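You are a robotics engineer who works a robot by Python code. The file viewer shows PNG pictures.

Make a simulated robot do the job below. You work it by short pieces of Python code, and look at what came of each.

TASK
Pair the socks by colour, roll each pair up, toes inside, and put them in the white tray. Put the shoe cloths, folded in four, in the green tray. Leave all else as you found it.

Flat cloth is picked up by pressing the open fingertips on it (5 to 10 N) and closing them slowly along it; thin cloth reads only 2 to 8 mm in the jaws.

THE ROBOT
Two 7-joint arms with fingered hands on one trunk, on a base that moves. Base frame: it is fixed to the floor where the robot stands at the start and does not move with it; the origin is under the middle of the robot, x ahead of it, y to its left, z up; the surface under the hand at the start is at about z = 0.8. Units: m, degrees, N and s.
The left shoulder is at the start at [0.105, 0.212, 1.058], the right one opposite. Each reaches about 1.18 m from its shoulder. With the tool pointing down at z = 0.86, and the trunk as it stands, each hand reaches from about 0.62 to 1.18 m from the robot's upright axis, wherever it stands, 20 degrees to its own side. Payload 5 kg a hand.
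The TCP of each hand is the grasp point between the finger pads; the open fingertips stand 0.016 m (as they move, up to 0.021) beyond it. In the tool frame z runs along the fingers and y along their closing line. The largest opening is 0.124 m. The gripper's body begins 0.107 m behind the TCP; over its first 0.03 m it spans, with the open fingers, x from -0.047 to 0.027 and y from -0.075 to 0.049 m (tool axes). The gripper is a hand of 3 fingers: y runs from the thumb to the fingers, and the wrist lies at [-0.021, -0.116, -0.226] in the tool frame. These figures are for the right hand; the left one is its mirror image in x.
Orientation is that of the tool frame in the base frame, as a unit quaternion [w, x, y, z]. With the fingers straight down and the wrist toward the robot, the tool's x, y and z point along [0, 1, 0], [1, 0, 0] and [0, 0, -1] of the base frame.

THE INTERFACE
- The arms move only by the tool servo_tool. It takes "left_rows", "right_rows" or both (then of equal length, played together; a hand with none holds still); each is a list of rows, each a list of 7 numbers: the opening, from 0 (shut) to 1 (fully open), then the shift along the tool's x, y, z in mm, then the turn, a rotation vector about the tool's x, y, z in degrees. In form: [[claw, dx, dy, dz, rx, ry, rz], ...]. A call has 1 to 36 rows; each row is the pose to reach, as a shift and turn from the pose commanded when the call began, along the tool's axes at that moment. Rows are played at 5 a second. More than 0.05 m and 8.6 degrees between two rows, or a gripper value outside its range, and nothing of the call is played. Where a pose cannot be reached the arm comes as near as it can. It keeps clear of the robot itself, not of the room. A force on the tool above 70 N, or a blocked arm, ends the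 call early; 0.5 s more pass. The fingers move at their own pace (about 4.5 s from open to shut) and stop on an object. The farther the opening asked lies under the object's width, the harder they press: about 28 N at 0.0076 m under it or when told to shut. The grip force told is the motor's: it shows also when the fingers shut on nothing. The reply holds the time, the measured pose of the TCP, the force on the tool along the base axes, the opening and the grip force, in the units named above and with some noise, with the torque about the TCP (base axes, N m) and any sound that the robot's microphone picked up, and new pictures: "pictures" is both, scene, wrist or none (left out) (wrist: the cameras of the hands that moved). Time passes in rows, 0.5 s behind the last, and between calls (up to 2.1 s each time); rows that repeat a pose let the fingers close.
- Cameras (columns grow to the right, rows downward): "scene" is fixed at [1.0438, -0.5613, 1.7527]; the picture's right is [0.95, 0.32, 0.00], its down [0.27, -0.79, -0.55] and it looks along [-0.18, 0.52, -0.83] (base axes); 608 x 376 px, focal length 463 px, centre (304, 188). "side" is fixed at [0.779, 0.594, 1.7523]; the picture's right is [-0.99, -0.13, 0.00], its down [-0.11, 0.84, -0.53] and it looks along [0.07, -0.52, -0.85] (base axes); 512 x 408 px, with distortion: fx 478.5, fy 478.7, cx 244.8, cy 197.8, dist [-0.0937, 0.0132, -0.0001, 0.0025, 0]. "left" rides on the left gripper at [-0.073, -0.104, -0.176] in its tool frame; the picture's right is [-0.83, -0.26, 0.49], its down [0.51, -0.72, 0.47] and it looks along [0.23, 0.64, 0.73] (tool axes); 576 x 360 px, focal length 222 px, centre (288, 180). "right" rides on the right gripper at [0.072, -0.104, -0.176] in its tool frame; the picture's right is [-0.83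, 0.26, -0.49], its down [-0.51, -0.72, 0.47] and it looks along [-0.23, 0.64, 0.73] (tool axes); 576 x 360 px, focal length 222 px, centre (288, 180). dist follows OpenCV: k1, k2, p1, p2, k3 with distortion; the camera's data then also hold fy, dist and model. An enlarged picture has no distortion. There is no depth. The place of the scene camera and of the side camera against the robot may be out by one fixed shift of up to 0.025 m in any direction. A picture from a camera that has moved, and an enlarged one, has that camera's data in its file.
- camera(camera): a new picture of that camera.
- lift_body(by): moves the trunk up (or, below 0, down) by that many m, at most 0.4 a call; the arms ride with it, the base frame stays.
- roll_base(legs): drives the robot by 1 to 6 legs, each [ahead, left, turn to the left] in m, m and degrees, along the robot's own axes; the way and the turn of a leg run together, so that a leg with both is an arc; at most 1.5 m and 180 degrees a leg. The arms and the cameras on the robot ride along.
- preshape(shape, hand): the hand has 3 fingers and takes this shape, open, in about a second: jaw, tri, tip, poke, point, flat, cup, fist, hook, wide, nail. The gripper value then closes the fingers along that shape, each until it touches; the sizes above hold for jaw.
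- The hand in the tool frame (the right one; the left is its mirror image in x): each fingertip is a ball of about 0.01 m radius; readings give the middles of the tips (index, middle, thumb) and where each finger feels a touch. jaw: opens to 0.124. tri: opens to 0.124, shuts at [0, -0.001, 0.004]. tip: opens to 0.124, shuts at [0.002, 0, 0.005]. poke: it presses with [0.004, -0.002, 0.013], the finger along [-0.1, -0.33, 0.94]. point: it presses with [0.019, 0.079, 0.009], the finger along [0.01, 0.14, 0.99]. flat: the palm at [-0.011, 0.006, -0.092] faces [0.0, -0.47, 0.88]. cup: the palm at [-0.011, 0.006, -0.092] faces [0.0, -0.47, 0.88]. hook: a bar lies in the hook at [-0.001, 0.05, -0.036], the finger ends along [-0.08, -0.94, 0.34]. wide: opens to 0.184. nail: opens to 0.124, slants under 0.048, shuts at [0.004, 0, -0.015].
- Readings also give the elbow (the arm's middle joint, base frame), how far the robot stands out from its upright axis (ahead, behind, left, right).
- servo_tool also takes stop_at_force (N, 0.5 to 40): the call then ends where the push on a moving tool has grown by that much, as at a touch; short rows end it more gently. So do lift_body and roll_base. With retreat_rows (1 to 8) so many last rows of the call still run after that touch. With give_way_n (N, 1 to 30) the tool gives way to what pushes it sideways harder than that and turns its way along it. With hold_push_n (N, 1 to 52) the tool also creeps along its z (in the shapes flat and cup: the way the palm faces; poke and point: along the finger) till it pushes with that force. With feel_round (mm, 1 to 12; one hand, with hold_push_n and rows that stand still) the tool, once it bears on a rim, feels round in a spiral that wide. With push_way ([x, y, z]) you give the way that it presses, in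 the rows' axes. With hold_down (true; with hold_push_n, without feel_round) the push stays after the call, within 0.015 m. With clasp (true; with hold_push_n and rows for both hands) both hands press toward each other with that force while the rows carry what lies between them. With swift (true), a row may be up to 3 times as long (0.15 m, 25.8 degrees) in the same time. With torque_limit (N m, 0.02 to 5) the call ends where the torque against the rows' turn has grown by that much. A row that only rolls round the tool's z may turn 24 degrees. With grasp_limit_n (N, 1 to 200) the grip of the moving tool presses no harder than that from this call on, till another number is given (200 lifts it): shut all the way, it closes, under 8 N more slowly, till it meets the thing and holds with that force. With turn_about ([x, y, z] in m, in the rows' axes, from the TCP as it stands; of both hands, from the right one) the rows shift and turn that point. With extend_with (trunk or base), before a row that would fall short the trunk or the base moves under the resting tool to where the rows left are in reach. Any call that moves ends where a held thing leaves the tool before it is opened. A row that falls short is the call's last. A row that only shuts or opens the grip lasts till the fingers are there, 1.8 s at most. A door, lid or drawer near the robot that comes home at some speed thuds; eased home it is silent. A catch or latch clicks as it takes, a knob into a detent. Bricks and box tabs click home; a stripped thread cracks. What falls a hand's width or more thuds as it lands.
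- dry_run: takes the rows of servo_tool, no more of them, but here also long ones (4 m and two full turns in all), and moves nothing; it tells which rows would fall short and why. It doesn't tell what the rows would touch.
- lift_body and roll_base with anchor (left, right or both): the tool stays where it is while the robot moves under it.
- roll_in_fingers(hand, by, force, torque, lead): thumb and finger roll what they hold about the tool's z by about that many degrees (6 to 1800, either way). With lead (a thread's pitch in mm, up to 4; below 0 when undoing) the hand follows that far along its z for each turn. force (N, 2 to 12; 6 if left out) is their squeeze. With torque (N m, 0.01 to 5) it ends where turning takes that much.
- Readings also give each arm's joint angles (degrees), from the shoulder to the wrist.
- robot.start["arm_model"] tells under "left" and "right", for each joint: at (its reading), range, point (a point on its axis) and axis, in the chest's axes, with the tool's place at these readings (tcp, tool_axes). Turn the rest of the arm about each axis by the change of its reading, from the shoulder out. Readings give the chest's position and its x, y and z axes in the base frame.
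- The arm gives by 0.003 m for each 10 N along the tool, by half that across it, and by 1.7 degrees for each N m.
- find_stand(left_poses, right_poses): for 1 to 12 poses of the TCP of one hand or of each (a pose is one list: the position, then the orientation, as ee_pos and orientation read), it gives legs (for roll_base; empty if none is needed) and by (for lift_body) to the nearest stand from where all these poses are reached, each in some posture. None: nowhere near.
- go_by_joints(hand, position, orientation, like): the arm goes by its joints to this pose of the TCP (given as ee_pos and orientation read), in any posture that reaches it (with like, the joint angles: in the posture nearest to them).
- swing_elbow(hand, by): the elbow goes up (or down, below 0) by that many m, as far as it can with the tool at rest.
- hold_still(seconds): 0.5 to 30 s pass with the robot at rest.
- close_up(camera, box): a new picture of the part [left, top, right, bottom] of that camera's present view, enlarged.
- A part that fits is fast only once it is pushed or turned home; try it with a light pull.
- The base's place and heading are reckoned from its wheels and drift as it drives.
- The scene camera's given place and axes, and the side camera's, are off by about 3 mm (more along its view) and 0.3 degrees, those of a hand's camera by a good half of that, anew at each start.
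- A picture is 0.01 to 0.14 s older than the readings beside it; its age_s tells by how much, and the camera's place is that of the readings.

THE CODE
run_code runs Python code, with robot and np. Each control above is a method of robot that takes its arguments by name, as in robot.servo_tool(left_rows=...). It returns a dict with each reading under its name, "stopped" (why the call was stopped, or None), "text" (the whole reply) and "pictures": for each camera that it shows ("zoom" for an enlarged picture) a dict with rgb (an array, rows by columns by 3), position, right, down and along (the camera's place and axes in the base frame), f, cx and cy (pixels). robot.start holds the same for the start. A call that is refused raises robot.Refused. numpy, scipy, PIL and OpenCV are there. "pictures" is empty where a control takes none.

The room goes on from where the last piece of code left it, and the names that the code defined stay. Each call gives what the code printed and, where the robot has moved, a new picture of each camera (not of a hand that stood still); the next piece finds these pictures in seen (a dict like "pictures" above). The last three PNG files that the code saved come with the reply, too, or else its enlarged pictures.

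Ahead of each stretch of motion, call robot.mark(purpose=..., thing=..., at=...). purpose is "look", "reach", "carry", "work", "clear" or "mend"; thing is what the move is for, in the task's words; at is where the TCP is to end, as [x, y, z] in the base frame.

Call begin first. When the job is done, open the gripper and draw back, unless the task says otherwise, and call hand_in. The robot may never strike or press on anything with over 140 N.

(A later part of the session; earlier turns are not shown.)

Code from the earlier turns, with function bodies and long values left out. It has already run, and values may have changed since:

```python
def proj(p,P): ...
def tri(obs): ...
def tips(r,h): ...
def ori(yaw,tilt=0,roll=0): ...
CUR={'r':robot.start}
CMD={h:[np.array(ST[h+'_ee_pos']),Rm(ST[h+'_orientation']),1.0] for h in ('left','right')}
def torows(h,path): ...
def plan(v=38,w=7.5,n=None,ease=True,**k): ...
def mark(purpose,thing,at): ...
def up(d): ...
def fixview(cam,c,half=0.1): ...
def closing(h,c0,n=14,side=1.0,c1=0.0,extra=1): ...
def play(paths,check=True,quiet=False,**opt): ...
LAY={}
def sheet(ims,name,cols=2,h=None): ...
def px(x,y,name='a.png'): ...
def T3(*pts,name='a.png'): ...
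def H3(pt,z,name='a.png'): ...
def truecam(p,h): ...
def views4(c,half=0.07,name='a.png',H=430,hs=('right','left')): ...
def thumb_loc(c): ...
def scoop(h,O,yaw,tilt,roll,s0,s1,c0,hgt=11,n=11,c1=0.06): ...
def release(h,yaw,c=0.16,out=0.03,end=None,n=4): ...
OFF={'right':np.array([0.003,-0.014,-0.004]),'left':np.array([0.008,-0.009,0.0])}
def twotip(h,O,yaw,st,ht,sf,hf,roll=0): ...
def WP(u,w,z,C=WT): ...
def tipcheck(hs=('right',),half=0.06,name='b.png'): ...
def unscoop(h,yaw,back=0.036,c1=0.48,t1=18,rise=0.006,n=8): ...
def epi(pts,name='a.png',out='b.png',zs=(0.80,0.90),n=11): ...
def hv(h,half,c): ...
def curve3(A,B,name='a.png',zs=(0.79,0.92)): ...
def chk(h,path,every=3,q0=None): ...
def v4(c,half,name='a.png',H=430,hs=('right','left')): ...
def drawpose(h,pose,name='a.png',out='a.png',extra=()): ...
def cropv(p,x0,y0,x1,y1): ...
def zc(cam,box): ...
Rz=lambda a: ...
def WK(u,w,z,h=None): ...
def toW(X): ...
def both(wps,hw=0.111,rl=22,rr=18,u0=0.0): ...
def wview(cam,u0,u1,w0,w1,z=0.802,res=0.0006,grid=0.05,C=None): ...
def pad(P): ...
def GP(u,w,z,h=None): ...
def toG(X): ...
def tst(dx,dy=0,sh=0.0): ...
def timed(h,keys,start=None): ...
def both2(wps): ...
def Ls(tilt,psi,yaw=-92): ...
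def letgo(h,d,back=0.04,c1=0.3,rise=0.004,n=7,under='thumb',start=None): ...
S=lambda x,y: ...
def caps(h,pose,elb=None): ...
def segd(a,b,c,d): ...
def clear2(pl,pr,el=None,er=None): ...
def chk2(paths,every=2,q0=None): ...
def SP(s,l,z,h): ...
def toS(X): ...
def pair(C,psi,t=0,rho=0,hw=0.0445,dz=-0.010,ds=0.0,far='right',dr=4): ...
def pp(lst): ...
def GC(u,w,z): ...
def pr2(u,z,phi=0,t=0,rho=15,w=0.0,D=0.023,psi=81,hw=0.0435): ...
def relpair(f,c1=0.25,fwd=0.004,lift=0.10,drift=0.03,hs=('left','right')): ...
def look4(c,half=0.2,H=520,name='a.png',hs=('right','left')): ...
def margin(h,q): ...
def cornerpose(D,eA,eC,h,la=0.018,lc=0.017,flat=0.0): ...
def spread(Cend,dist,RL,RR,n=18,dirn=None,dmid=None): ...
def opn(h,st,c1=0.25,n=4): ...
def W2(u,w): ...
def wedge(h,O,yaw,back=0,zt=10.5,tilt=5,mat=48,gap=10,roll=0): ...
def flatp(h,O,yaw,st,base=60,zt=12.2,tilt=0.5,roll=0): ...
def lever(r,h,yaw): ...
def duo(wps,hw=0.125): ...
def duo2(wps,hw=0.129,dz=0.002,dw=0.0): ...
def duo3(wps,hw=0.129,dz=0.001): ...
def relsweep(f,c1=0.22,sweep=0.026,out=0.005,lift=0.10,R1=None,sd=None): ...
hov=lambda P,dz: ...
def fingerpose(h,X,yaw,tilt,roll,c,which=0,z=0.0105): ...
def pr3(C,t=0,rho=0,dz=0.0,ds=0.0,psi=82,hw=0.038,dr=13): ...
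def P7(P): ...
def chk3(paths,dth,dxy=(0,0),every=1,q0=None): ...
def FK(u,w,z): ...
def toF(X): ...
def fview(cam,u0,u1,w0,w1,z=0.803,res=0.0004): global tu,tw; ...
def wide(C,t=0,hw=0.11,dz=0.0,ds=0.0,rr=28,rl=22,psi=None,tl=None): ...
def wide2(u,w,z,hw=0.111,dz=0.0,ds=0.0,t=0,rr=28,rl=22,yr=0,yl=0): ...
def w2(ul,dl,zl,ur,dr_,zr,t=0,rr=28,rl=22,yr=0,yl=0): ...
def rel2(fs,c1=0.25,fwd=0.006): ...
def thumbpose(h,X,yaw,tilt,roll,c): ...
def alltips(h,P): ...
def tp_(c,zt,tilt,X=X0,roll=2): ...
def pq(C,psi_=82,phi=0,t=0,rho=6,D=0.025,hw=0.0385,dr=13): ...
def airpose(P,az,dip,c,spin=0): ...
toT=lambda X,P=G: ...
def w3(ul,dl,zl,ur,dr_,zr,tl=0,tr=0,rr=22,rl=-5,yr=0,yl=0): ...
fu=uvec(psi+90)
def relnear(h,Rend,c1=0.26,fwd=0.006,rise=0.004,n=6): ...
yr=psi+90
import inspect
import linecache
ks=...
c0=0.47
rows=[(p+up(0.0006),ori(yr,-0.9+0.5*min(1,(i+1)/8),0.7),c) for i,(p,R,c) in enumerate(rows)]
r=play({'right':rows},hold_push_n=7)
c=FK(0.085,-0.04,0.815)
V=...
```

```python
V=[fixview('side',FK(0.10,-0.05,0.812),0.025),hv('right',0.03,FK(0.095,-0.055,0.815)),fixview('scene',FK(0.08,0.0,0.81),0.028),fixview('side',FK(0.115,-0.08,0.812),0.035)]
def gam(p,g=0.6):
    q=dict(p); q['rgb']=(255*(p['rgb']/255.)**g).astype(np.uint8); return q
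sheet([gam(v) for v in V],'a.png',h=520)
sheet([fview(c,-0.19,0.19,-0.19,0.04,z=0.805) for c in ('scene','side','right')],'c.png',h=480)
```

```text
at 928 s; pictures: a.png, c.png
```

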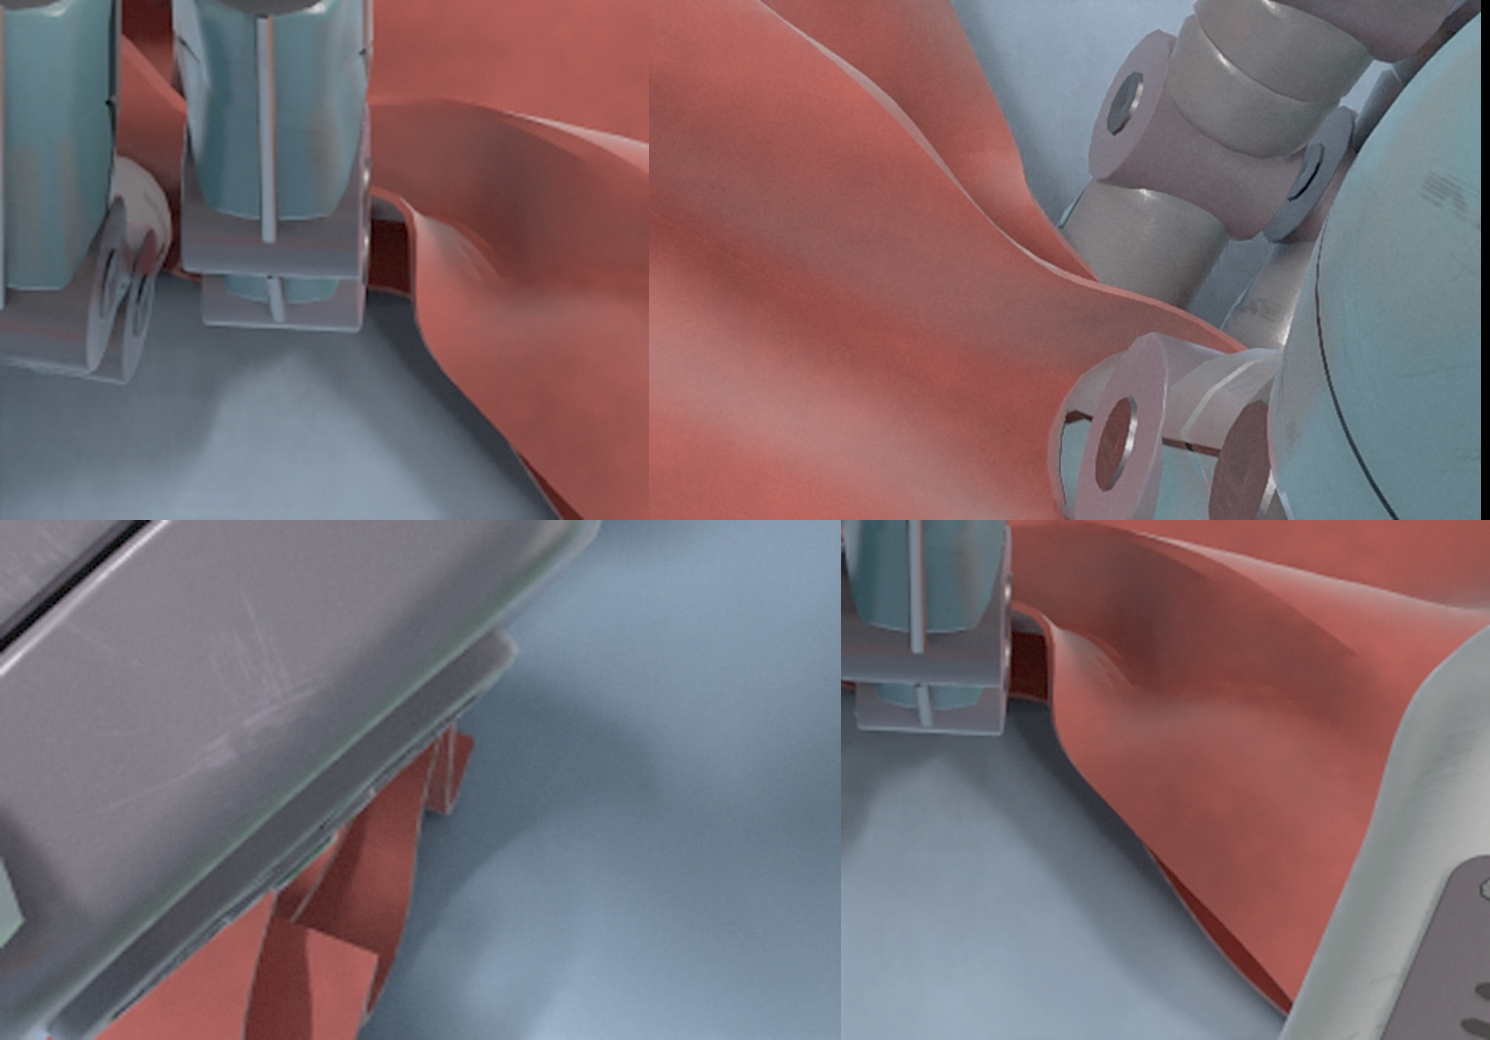

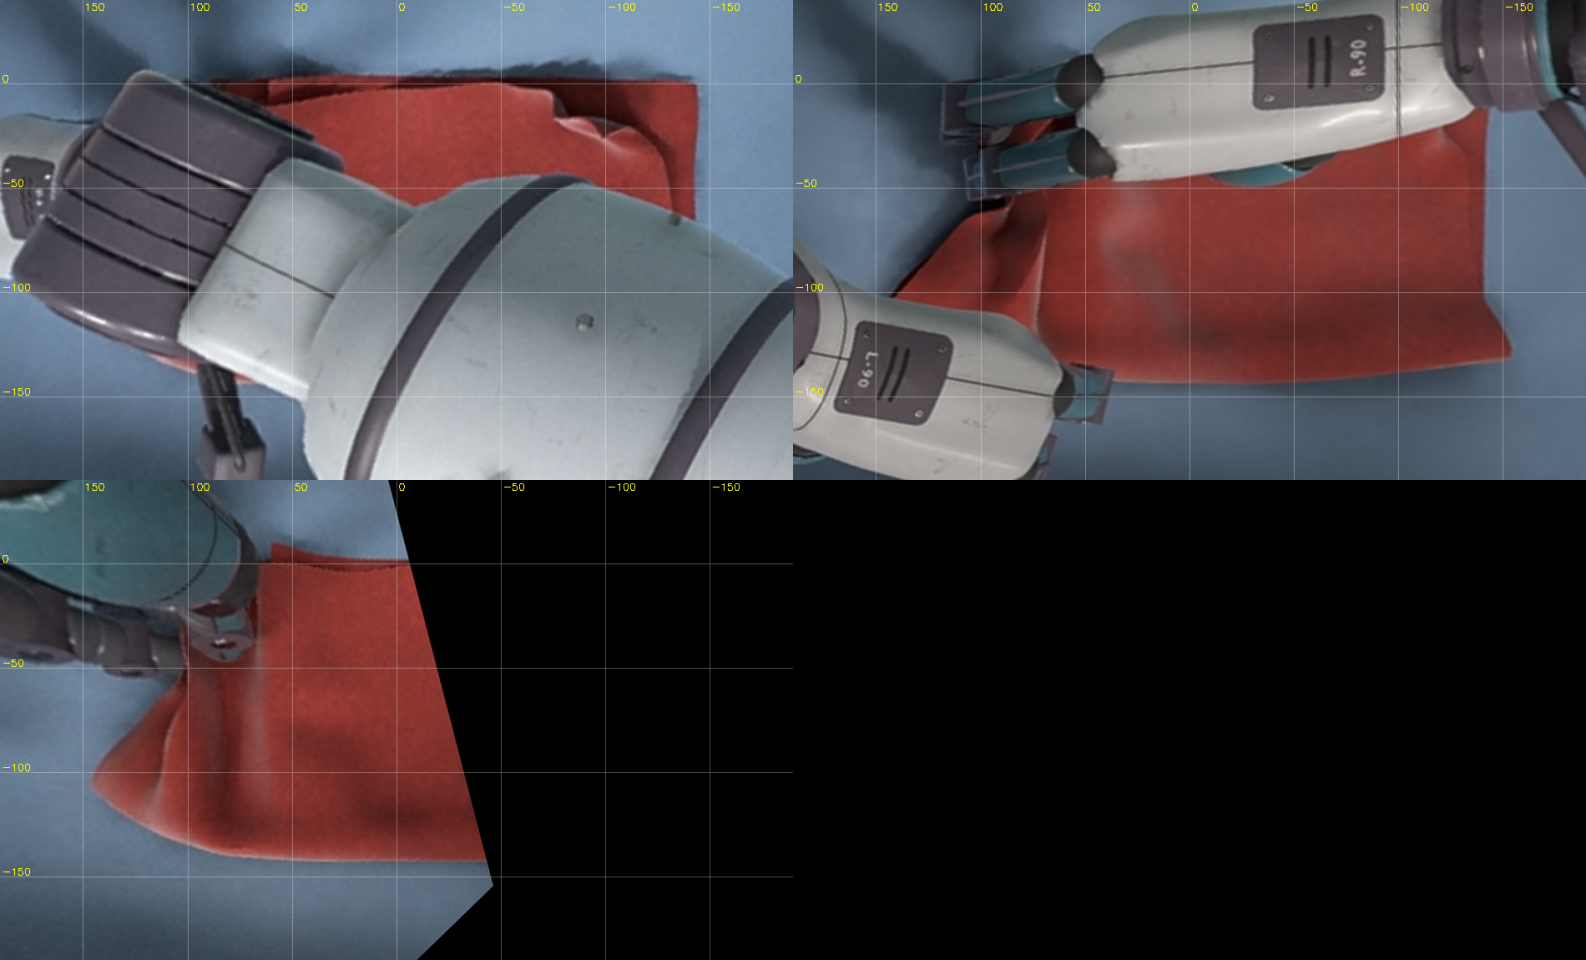

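```python
CMD['right'][0]=np.array(CUR['r']['right_ee_pos']); pr_=CMD['right'][0].copy()
P={'right':timed('right',[(3,pr_+up(0.016)-fu*0.002,ori(yr,0,1.5),0),(9,FK(0.072,-0.033,0.886)+OFF['right'],ori(yr,0,4),0)])}
chk2(P,every=3); print(alltips('left',CMD['left']))
mark('carry','red shoe cloth',FK(0.072,-0.033,0.886))
r=play(P); print(r['right_fingertips'])
c=FK(0.085,-0.06,0.85)
V=[hv('right',0.09,c),hv('left',0.09,c),fixview('side',c,0.08),fixview('scene',FK(0.02,-0.03,0.83),0.11)]
sheet(V,'a.png',h=520)
```

```text
0 (np.float64(0.078), 4, 3) {'left': (0, 0, 110), 'right': (0, 0, 94)}
3 (np.float64(0.08), 4, 3) {'left': (0, 0, 110), 'right': (0, 0, 94)}
6 (np.float64(0.086), 4, 3) {'left': (0, 0, 110), 'right': (0, 0, 95)}
8 (np.float64(0.09), 4, 3) {'left': (0, 0, 110), 'right': (0, 0, 95)}
{'left': array([ 119.,   70., -107.,  110.,  150.,  -52., -100.]), 'right': array([108.,  32., -85.,  95., 101., -58., -30.])}
[array([ 174., -165.,  104.]), array([ 170., -141.,  107.]), array([ 234., -143.,   78.])]
t 929.9 stopped: None
  right [0.9119, -0.0776, 0.8798] w 0.0043 gf 28.3 F [-0.5, 0.4, -0.7] q [108.0, 31.9, -84.8, 95.2, 100.6, -58.3, -29.9] elb [0.7079, -0.569, 1.113]
   right joints allow a turn about the tool's z of: [180.0, -150.0]
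[[0.011, 0.0109, 0.0043], [-0.0157, 0.0108, 0.0035], [0.0023, -0.0085, 0.0022]]
at 930 s; pictures: scene, right, side, a.png
```

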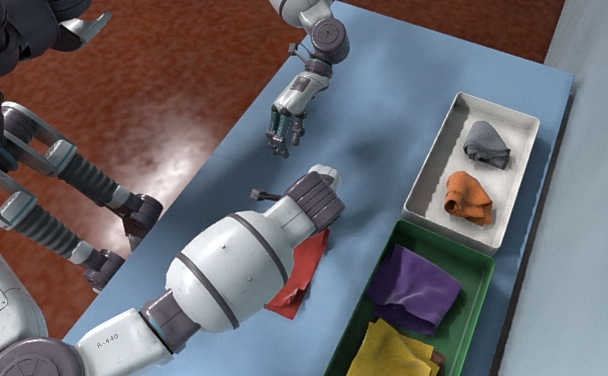

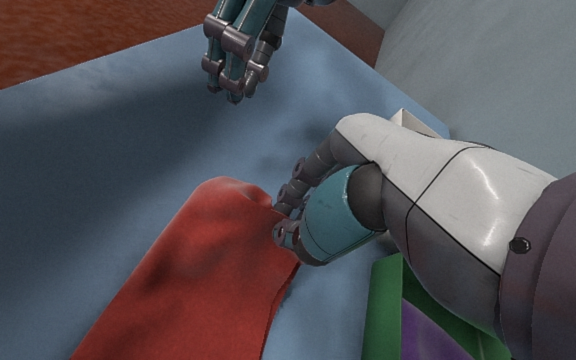

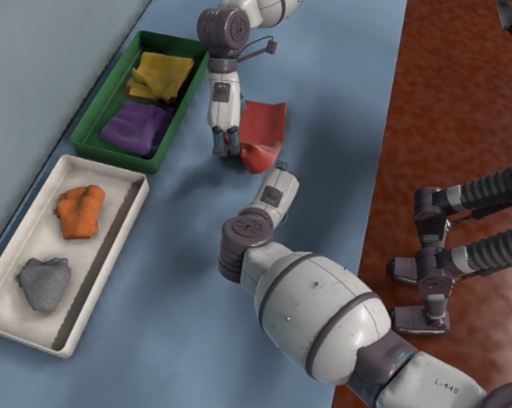

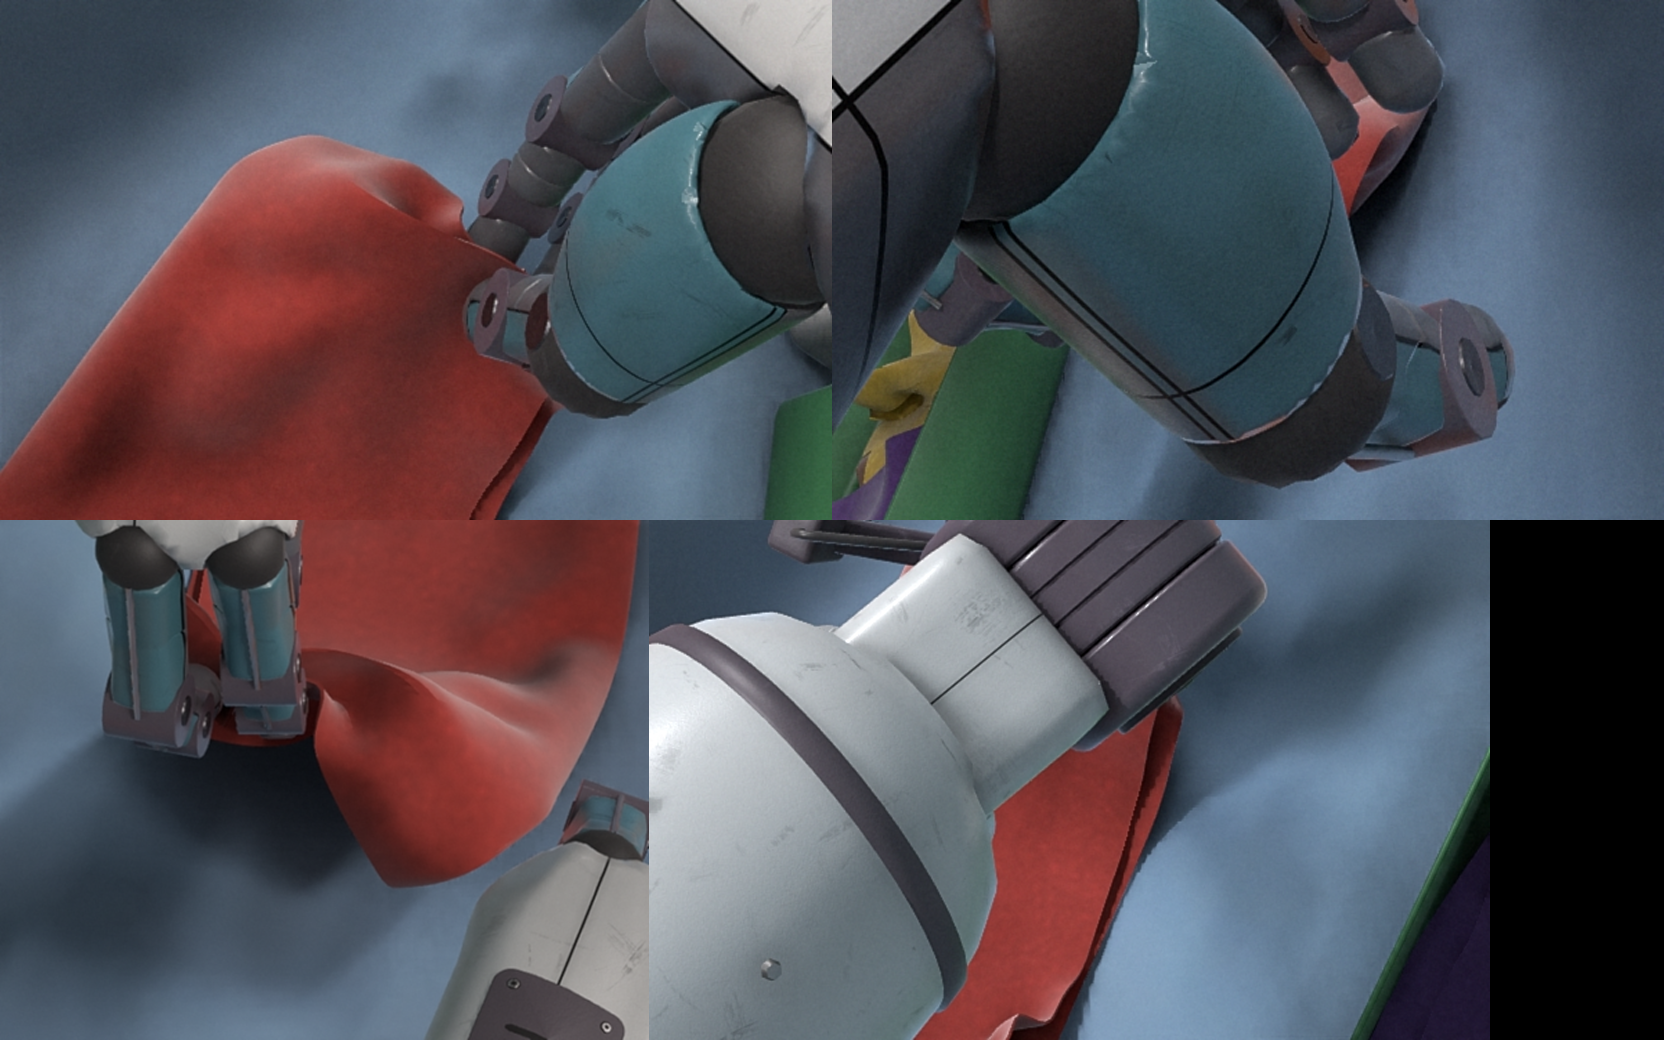

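```python
for z in (0.80,0.81,0.82,0.83,0.84,0.85,0.86,0.87): print(z,'corner',toF(H3((392,885),z)),'botedge',toF(H3((262,746),z)),'kink',toF(H3((316,745),z)),'R top',toF(H3((310,136),z)),'side round',toF(H3((550,810),z)))
X,e=T3((462,208),(322,695)); print(toF(X),e)
V=[gam(hv('right',0.05,FK(0.11,-0.075,0.85))),gam(hv('left',0.04,FK(0.11,-0.09,0.84))),gam(fixview('side',FK(0.10,-0.06,0.855),0.045)),gam(fixview('scene',FK(0.045,0.0,0.85),0.045))]
sheet(V,'b.png',h=520)
```

```text
0.8 corner [ 85.6 -81.8   0. ] botedge [ 38.5 -30.1   0. ] kink [ 34.8 -47.6   0. ] R top [ 143.3 -116.7    0. ] side round [  47.1 -127.6    0. ]
0.81 corner [ 92.5 -82.9  10. ] botedge [ 45.8 -31.7  10. ] kink [ 42.2 -49.   10. ] R top [ 136.8 -115.8   10. ] side round [  54.4 -128.2   10. ]
0.82 corner [ 99.3 -83.9  20. ] botedge [ 53.2 -33.2  20. ] kink [ 49.5 -50.4  20. ] R top [ 130.1 -114.9   20. ] side round [  61.6 -128.7   20. ]
0.83 corner [106.1 -85.   30. ] botedge [ 60.4 -34.8  30. ] kink [ 56.9 -51.8  30. ] R top [ 123.4 -114.    30. ] side round [  68.7 -129.3   30. ]
0.84 corner [113. -86.  40.] botedge [ 67.7 -36.5  40. ] kink [ 64.3 -53.2  40. ] R top [ 116.8 -113.1   40. ] side round [  76.  -129.8   40. ]
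0.85 corner [119.8 -87.1  50. ] botedge [ 75.1 -38.1  50. ] kink [ 71.7 -54.6  50. ] R top [ 110.2 -112.2   50. ] side round [  83.2 -130.4   50. ]
0.86 corner [126.6 -88.1  60. ] botedge [ 82.4 -39.7  60. ] kink [ 79. -56.  60.] R top [ 103.5 -111.3   60. ] side round [  90.5 -130.9   60. ]
0.87 corner [133.4 -89.1  70. ] botedge [ 89.8 -41.2  70. ] kink [ 86.4 -57.4  70. ] R top [  96.9 -110.4   70. ] side round [  97.7 -131.5   70. ]
[ 84.2 -59.4  92.5] [0.0004 0.0004]
at 930 s; pictures: b.png
```

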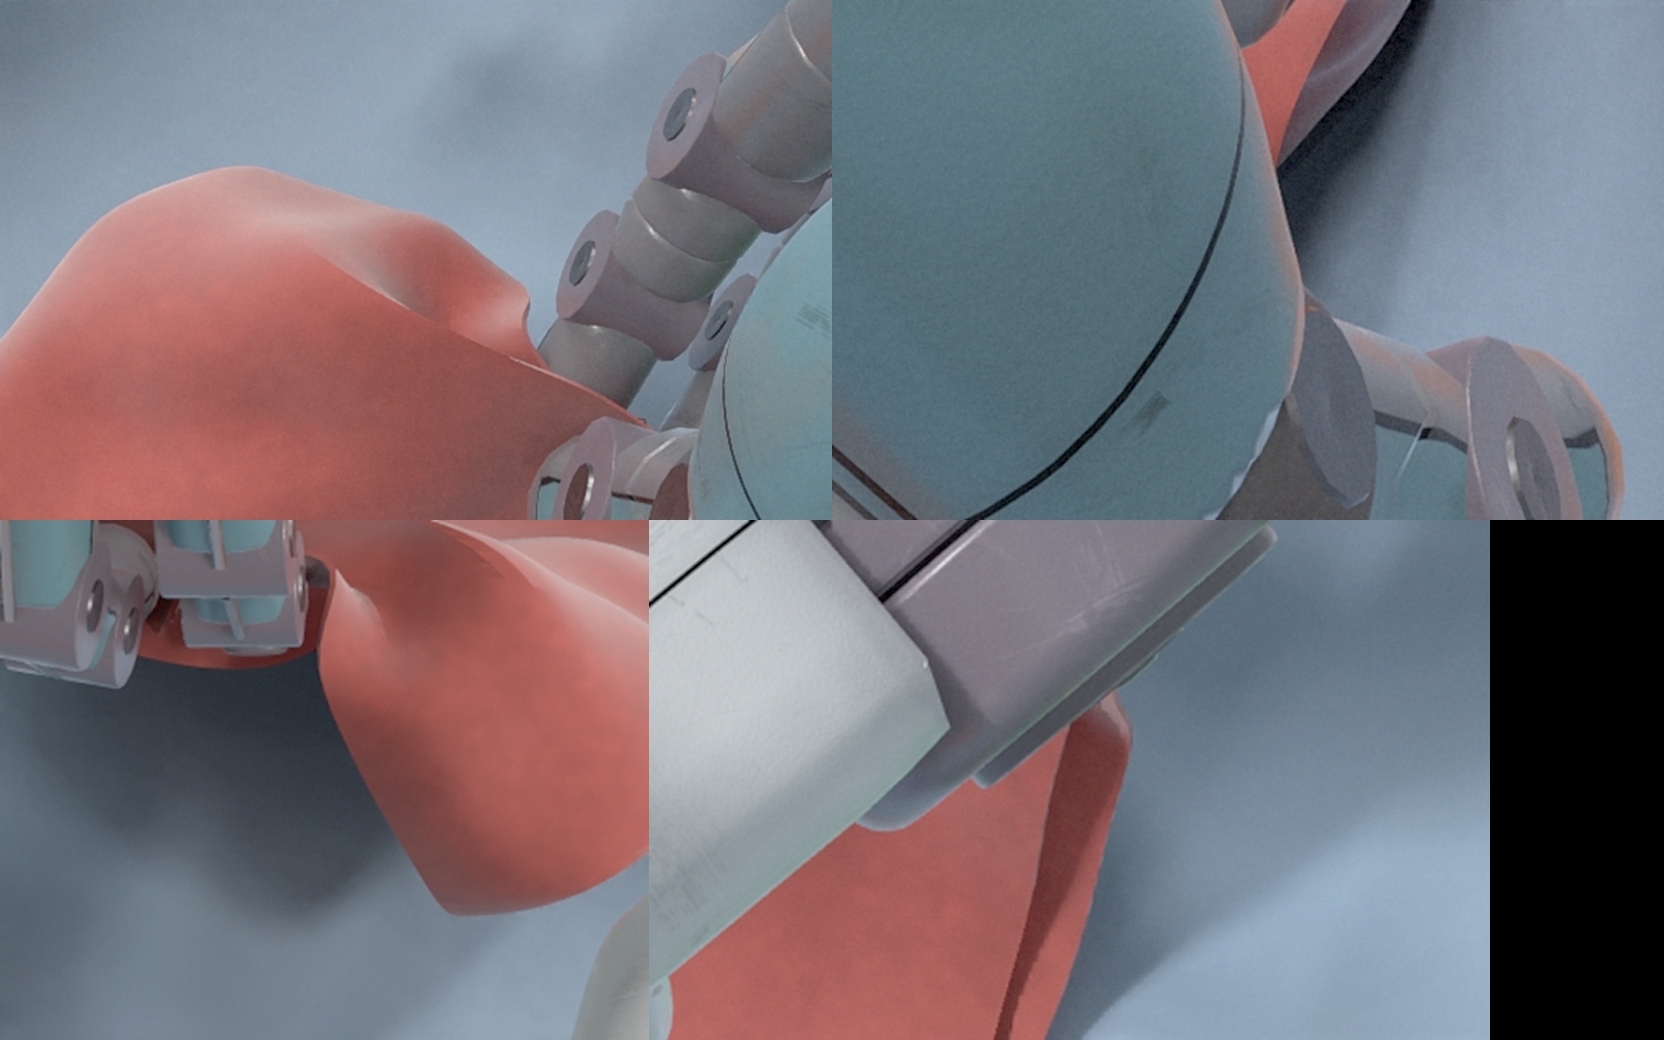

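```python
for pt in [(1275,172),(1262,190),(1245,210),(1230,228)]:
    X,e=T3(pt,(455,913),name='b.png'); print(pt,toF(X),e)
pR=LAY['b.png'][0][0]; sR=LAY['b.png'][0][3]; pL=LAY['b.png'][1][0]; sL=LAY['b.png'][1][3]
for z in (0.82,0.83,0.84,0.85,0.86):
    X=H3((455,913),z,name='b.png'); print(z,toF(X),(np.array(proj(pR,X)[:2])*sR).round(),(np.array(proj(pL,X)[:2])*sL+[832,0]).round())
print(toF(pL['position']),toF(pR['position']))
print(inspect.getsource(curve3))
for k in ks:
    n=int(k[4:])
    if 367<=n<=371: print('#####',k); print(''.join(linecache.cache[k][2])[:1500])
```

```text
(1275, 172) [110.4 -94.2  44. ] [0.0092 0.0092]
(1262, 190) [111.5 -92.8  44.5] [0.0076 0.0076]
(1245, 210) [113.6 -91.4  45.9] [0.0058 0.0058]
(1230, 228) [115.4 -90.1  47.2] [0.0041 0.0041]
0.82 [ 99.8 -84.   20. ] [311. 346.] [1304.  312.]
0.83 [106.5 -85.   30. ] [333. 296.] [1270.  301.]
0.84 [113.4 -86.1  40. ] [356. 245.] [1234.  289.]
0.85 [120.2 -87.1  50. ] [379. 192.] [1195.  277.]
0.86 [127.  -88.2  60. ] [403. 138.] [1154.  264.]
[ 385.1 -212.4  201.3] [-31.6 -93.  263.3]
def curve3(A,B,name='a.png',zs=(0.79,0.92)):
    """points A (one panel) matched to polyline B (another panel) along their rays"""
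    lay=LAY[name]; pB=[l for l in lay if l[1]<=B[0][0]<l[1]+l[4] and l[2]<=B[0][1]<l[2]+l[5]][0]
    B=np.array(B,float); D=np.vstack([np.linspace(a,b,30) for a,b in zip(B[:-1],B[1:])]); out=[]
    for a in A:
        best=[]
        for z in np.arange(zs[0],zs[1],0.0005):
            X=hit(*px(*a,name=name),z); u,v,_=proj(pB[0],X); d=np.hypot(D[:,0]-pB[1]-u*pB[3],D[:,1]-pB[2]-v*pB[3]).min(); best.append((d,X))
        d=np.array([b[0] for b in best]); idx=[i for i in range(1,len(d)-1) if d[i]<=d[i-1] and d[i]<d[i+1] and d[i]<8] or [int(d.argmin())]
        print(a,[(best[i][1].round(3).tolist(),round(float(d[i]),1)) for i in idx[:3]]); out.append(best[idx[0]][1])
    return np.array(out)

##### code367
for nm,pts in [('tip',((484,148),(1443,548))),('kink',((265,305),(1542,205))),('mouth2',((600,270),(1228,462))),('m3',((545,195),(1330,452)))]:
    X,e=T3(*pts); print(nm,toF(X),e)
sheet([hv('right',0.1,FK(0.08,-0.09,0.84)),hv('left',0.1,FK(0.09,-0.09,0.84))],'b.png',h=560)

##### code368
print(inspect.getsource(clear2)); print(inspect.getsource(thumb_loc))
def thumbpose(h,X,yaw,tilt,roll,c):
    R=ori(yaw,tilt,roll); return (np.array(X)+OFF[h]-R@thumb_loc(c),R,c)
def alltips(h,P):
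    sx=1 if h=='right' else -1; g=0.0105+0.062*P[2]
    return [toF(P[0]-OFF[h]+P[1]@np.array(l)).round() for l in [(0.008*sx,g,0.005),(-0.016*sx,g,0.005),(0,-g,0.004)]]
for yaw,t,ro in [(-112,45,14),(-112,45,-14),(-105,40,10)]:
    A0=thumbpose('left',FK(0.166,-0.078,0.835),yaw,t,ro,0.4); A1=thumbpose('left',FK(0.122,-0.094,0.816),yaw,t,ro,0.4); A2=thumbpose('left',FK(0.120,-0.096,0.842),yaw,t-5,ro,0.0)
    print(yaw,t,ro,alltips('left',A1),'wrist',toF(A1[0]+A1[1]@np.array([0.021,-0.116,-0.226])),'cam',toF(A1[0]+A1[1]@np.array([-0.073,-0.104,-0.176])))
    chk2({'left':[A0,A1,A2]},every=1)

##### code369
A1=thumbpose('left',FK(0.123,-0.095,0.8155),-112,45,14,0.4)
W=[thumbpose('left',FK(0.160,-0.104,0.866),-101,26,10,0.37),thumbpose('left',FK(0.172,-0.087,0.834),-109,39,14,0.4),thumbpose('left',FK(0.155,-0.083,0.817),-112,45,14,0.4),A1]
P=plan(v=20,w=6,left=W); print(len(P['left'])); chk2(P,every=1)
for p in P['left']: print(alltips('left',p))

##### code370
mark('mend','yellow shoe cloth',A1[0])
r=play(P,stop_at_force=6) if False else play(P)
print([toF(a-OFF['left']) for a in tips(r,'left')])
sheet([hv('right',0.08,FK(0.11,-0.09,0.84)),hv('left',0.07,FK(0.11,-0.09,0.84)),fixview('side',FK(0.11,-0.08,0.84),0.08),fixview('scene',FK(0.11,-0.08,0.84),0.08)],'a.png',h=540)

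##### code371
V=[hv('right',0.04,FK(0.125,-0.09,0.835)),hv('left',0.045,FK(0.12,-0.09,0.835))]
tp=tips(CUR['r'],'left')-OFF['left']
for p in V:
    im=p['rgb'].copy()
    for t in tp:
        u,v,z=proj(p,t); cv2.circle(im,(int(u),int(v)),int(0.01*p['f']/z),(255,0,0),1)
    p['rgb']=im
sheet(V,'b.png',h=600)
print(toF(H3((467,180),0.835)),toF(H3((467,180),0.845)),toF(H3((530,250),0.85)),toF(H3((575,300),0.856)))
at 930 s; pictures: none, as the robot has not moved
```

```python
for yaw,t,ro in [(-135,53,25),(-128,50,20),(-120,47,16)]:
    A0=thumbpose('left',FK(0.145,-0.080,0.822),yaw,t,ro,0.48); A1=thumbpose('left',FK(0.088,-0.093,0.818),yaw,t,ro,0.48); A2=thumbpose('left',FK(0.088,-0.097,0.855),yaw,t-3,ro,0.0)
    print(yaw,t,ro,alltips('left',A0),alltips('left',A1),alltips('left',A2),'wrist',toF(A1[0]+A1[1]@np.array([0.021,-0.116,-0.226])),'cam',toF(A1[0]+A1[1]@np.array([-0.073,-0.104,-0.176])))
    P=plan(v=20,w=6,left=[A0,A1,A2]); chk2(P,every=3)
    print(robot.dry_run(left_rows=torows('left',[A0,A1,A2]))['text'][:300])
print([ (j['range']) for j in robot.start['arm_model']['left']['joints']] if 'joints' in robot.start['arm_model']['left'] else robot.start['arm_model']['left'].keys())
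```

```text
-135 53 25 [array([ 111., -120.,   84.]), array([103., -99.,  90.]), array([145., -80.,  22.])] [array([  54., -133.,   80.]), array([  46., -112.,   86.]), array([ 88., -93.,  18.])] [array([  80., -113.,   68.]), array([ 71., -92.,  75.]), array([ 88., -97.,  55.])] wrist [315.   -6.7  91.3] cam [ 303.1 -104.8   49.7]
0 (np.float64(0.087), 4, 3) {'left': (0, 0, 109), 'right': (0, 0, 95)}
3 (np.float64(0.054), 4, 3) {'left': (0, 0, 95), 'right': (0, 0, 95)}
6 (np.float64(0.028), 5, 3) {'left': (0, 0, 82), 'right': (0, 0, 95)}
9 (np.float64(0.015), 6, 3) {'left': (0, 0, 85), 'right': (0, 0, 95)}
12 (np.float64(0.014), 6, 3) {'left': (0, 0, 85), 'right': (0, 0, 95)}
15 (np.float64(0.016), 5, 3) {'left': (0, 0, 86), 'right': (0, 0, 95)}
18 (np.float64(0.014), 5, 3) {'left': (0, 0, 85), 'right': (0, 0, 95)}
{'left': array([  84.,   47.,  -71.,   86.,  159.,  -78., -115.]), 'right': array([108.,  32., -85.,  95., 101., -58., -30.])}
every row is in reach
left fingertips at the last pose, as now bent (base frame): [[0.818, -0.066, 0.888], [0.84, -0.076, 0.895], [0.857, -0.037, 0.84]]
-128 50 20 [array([ 105., -118.,   81.]), array([ 97., -96.,  87.]), array([145., -80.,  22.])] [array([  48., -131.,   77.]), array([  40., -109.,   83.]), array([ 88., -93.,  18.])] [array([  78., -113.,   68.]), array([ 70., -91.,  73.]), array([ 88., -97.,  55.])] wrist [313.8 -17.5 106.5] cam [ 299.7 -115.2   64.8]
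0 (np.float64(0.086), 4, 3) {'left': (0, 0, 109), 'right': (0, 0, 95)}
3 (np.float64(0.045), 4, 3) {'left': (0, 0, 95), 'right': (0, 0, 95)}
6 (np.float64(0.018), 5, 3) {'left': (0, 0, 84), 'right': (0, 0, 95)}
9 (np.float64(0.01), 6, 3) {'left': (0, 0, 88), 'right': (0, 0, 95)}
12 (np.float64(0.01), 6, 3) {'left': (0, 0, 89), 'right': (0, 0, 95)}
15 (np.float64(0.015), 5, 3) {'left': (0, 0, 89), 'right': (0, 0, 95)}
17 (np.float64(0.014), 5, 3) {'left': (0, 0, 89), 'right': (0, 0, 95)}
{'left': array([  88.,   50.,  -75.,   89.,  158.,  -72., -113.]), 'right': array([108.,  32., -85.,  95., 101., -58., -30.])}
every row is in reach
left fingertips at the last pose, as now bent (base frame): [[0.82, -0.069, 0.887], [0.842, -0.079, 0.893], [0.856, -0.035, 0.841]]
-120 47 16 [array([  98., -113.,   79.]), array([ 91., -90.,  83.]), array([145., -80.,  22.])] [array([  41., -126.,   75.]), array([  34., -103.,   79.]), array([ 88., -93.,  18.])] [array([  76., -112.,   67.]), array([ 70., -89.,  72.]), array([ 88., -97.,  55.])] wrist [313.7 -35.  120.3] cam [ 293.9 -131.7   78.7]
0 (np.float64(0.086), 4, 3) {'left': (0, 0, 109), 'right': (0, 0, 95)}
3 (np.float64(0.041), 5, 3) {'left': (0, 0, 97), 'right': (0, 0, 95)}
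6 (np.float64(0.013), 5, 3) {'left': (0, 0, 88), 'right': (0, 0, 95)}
9 (np.float64(0.007), 6, 3) {'left': (0, 0, 92), 'right': (0, 0, 95)}
12 (np.float64(0.008), 6, 3) {'left': (0, 0, 93), 'right': (0, 0, 95)}
15 (np.float64(0.014), 6, 3) {'left': (0, 0, 93), 'right': (0, 0, 95)}
17 (np.float64(0.014), 5, 3) {'left': (0, 0, 93), 'right': (0, 0, 95)}
{'left': array([  91.,   52.,  -79.,   93.,  158.,  -65., -111.]), 'right': array([108.,  32., -85.,  95., 101., -58., -30.])}
every row is in reach
left fingertips at the last pose, as now bent (base frame): [[0.822, -0.074, 0.885], [0.845, -0.082, 0.89], [0.855, -0.033, 0.842]]
dict_keys(['at', 'range', 'point', 'axis', 'slides', 'tcp', 'tool_axes'])
at 930 s; pictures: scene, side
```

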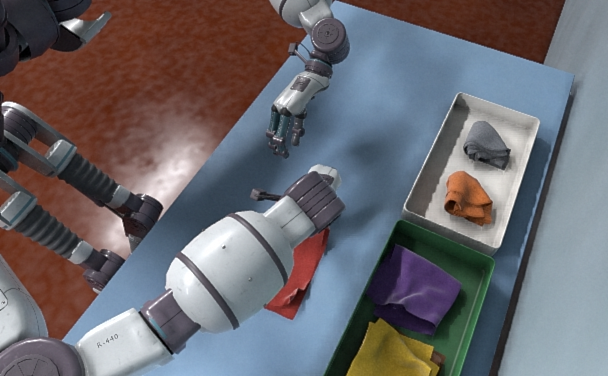

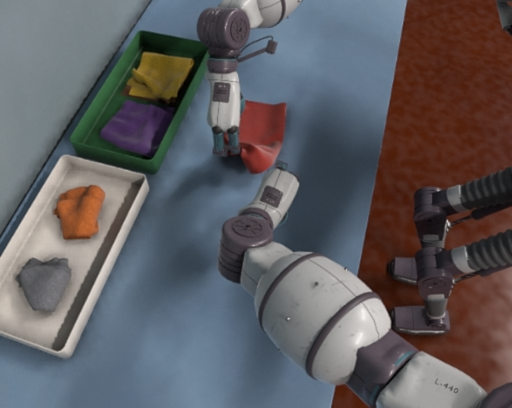

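```python
YS=(-133,52,22)
A0=thumbpose('left',FK(0.150,-0.083,0.821),*YS,0.48)
P=plan(v=22,w=6,left=[thumbpose('left',FK(0.195,-0.105,0.845),-122,40,17,0.44),A0]); print(len(P['left'])); chk2(P,every=3)
mark('reach','red shoe cloth',A0[0])
r=play(P); print([toF(a-OFF['left']) for a in tips(r,'left')])
c=FK(0.10,-0.085,0.85)
V=[hv('right',0.08,c),hv('left',0.07,c),fixview('side',c,0.07)]
sheet([gam(v,0.75) for v in V],'a.png',h=560)
```

```text
8
0 (np.float64(0.089), 4, 3) {'left': (0, 0, 109), 'right': (0, 0, 95)}
3 (np.float64(0.065), 4, 3) {'left': (0, 0, 97), 'right': (0, 0, 95)}
6 (np.float64(0.032), 5, 3) {'left': (0, 0, 82), 'right': (0, 0, 95)}
7 (np.float64(0.028), 5, 3) {'left': (0, 0, 81), 'right': (0, 0, 95)}
{'left': array([  84.,   49.,  -72.,   82.,  161.,  -84., -116.]), 'right': array([108.,  32., -85.,  95., 101., -58., -30.])}
t 931.8 stopped: None
  left [0.8466, -0.0027, 0.8576] w 0.0586 gf 0.0 F [-0.2, -1.4, -0.9] q [87.9, 49.4, -77.2, 81.4, 163.8, -83.6, -118.6] elb [0.5889, 0.4179, 1.0251]
   left joints allow a turn about the tool's z of: [80.0, -120.0]
[array([ 115. , -123. ,   80.9]), array([ 105.9, -100.3,   86.2]), array([150.2, -82.1,  21.3])]
at 932 s; pictures: scene, left, side, a.png
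```

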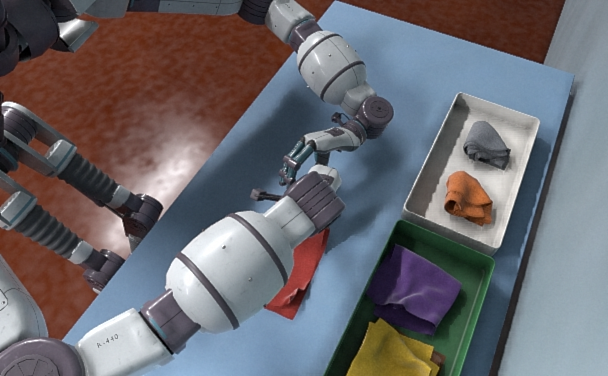

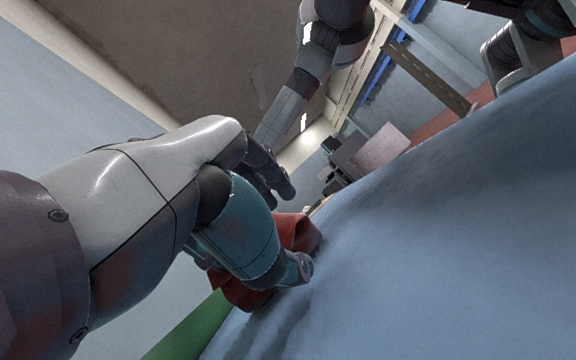

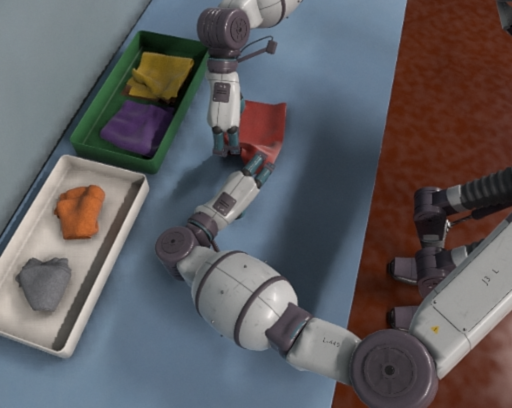

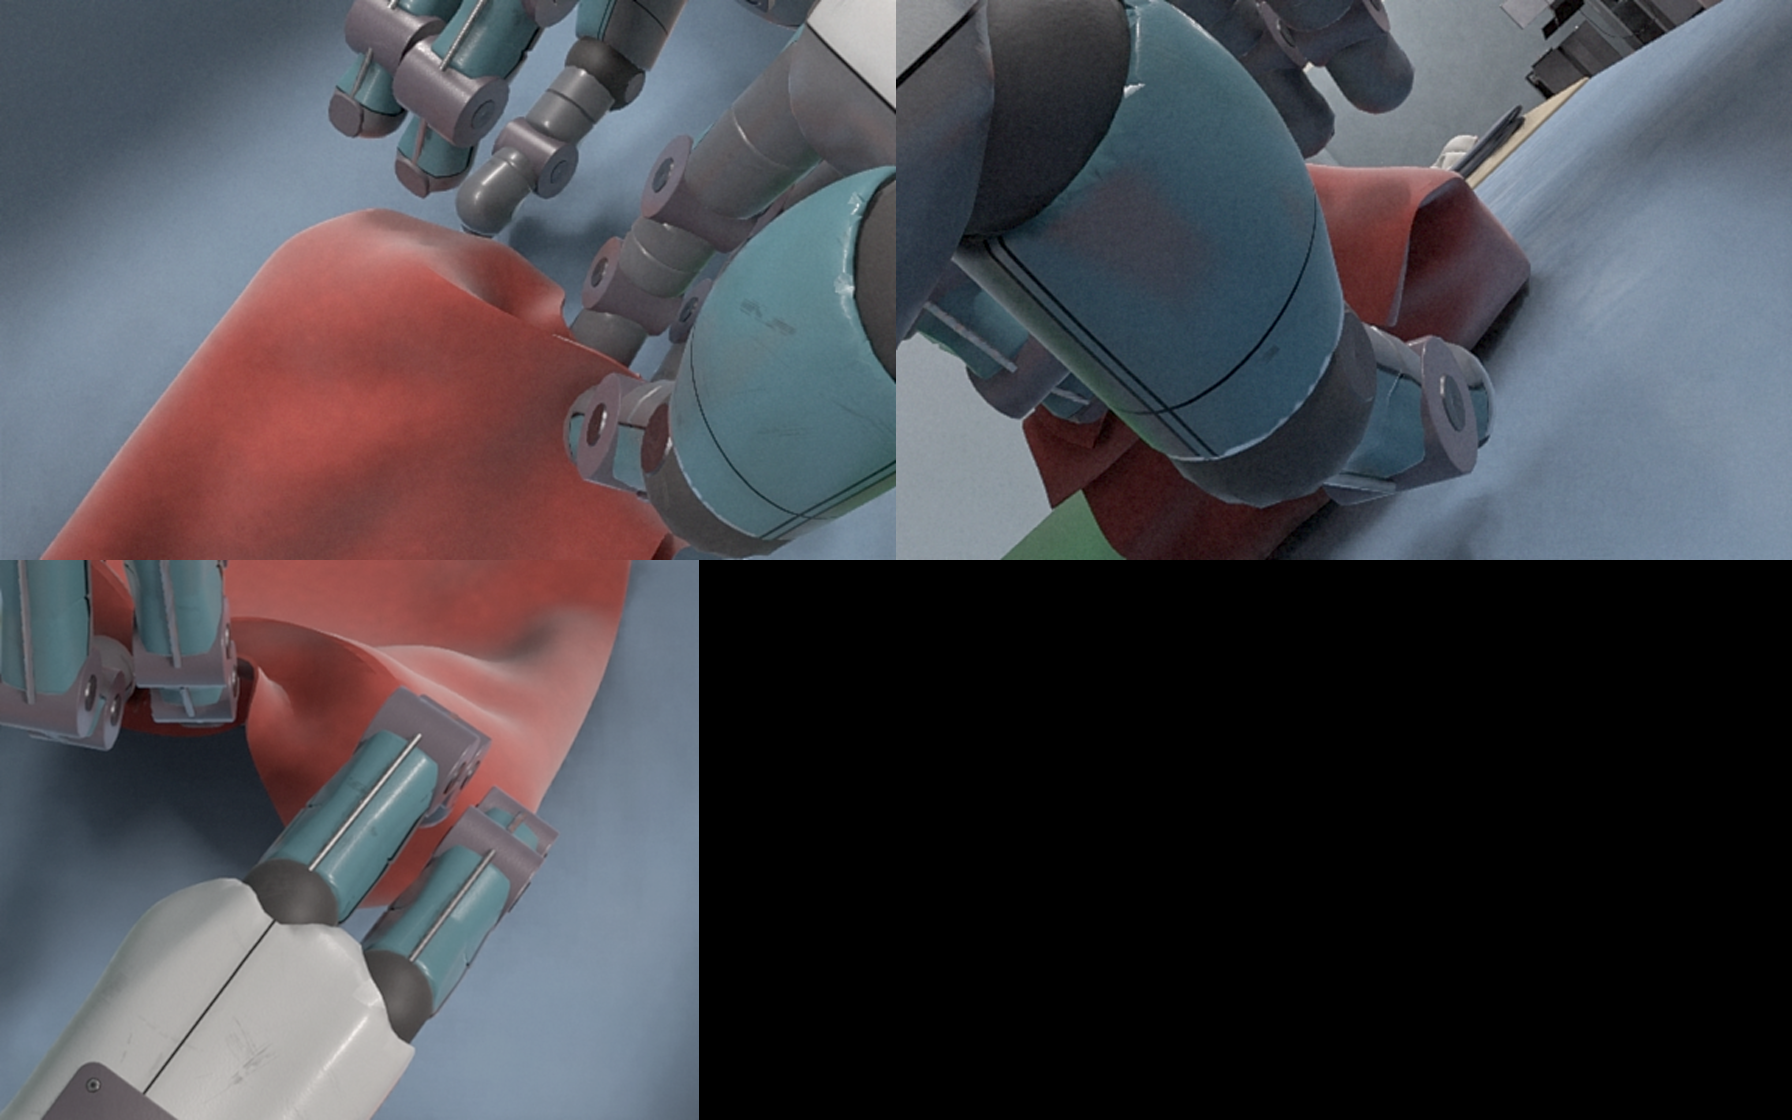

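```python
X,e=tri([px(1392,325,name='a.png'),px(455,913,name='b.png')]); print('corner',toF(X),e)
E=curve3([(1403,280),(1412,230),(1420,205),(1440,185),(1462,175),(1530,270)],[(460,228),(410,213),(375,207),(330,217),(290,238),(250,280),(200,345),(120,455),(40,558)],zs=(0.80,0.90))
print([toF(x).round().tolist() for x in E])
```

```text
corner [110.  -85.9  35. ] [0.00032968978683283194, 0.00032968978683311286]
(1403, 280) [([0.853, -0.029, 0.841], 4.2)]
(1412, 230) [([0.843, -0.035, 0.848], 2.5)]
(1420, 205) [([0.838, -0.033, 0.851], 13.5)]
(1440, 185) [([0.813, -0.136, 0.848], 5.5)]
(1462, 175) [([0.816, -0.084, 0.847], 0.9), ([0.821, -0.054, 0.848], 1.1)]
(1530, 270) [([0.831, -0.024, 0.823], 1.8)]
[[121.0, -95.0, 42.0], [115.0, -105.0, 48.0], [116.0, -110.0, 51.0], [12.0, -130.0, 48.0], [64.0, -130.0, 48.0], [125.0, -118.0, 24.0]]
at 932 s; pictures: none, as the robot has not moved
```

```python
A1=thumbpose('left',FK(0.086,-0.095,0.8135),*YS,0.48)
P=plan(v=16,w=6,left=[thumbpose('left',FK(0.125,-0.085,0.8140),*YS,0.48),A1]); print(len(P['left'])); chk2(P,every=2)
mark('reach','red shoe cloth',A1[0])
r=play(P); print([toF(a-OFF['left']) for a in tips(r,'left')])
c=FK(0.09,-0.09,0.85)
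V=[hv('right',0.08,c),hv('left',0.06,c),fixview('side',c,0.07)]
sheet([gam(v,0.75) for v in V],'a.png',h=560)
```

```text
7
0 (np.float64(0.026), 5, 3) {'left': (0, 0, 81), 'right': (0, 0, 95)}
2 (np.float64(0.02), 5, 3) {'left': (0, 0, 82), 'right': (0, 0, 95)}
4 (np.float64(0.016), 5, 3) {'left': (0, 0, 84), 'right': (0, 0, 95)}
6 (np.float64(0.01), 6, 3) {'left': (0, 0, 85), 'right': (0, 0, 95)}
{'left': array([  84.,   46.,  -73.,   86.,  160.,  -78., -115.]), 'right': array([108.,  32., -85.,  95., 101., -58., -30.])}
t 933.7 stopped: None
  left [0.831, -0.0665, 0.8506] w 0.0586 gf 0.1 F [-0.5, -1.0, -1.1] q [74.6, 43.1, -57.9, 85.8, 150.3, -80.5, -108.2] elb [0.5722, 0.382, 0.948]
   left joints allow a turn about the tool's z of: [90.0, -120.0]
[array([  50.4, -135.8,   73.8]), array([  41.4, -113.1,   79.1]), array([ 86. , -95.1,  14.4])]
at 934 s; pictures: scene, left, side, a.png
```

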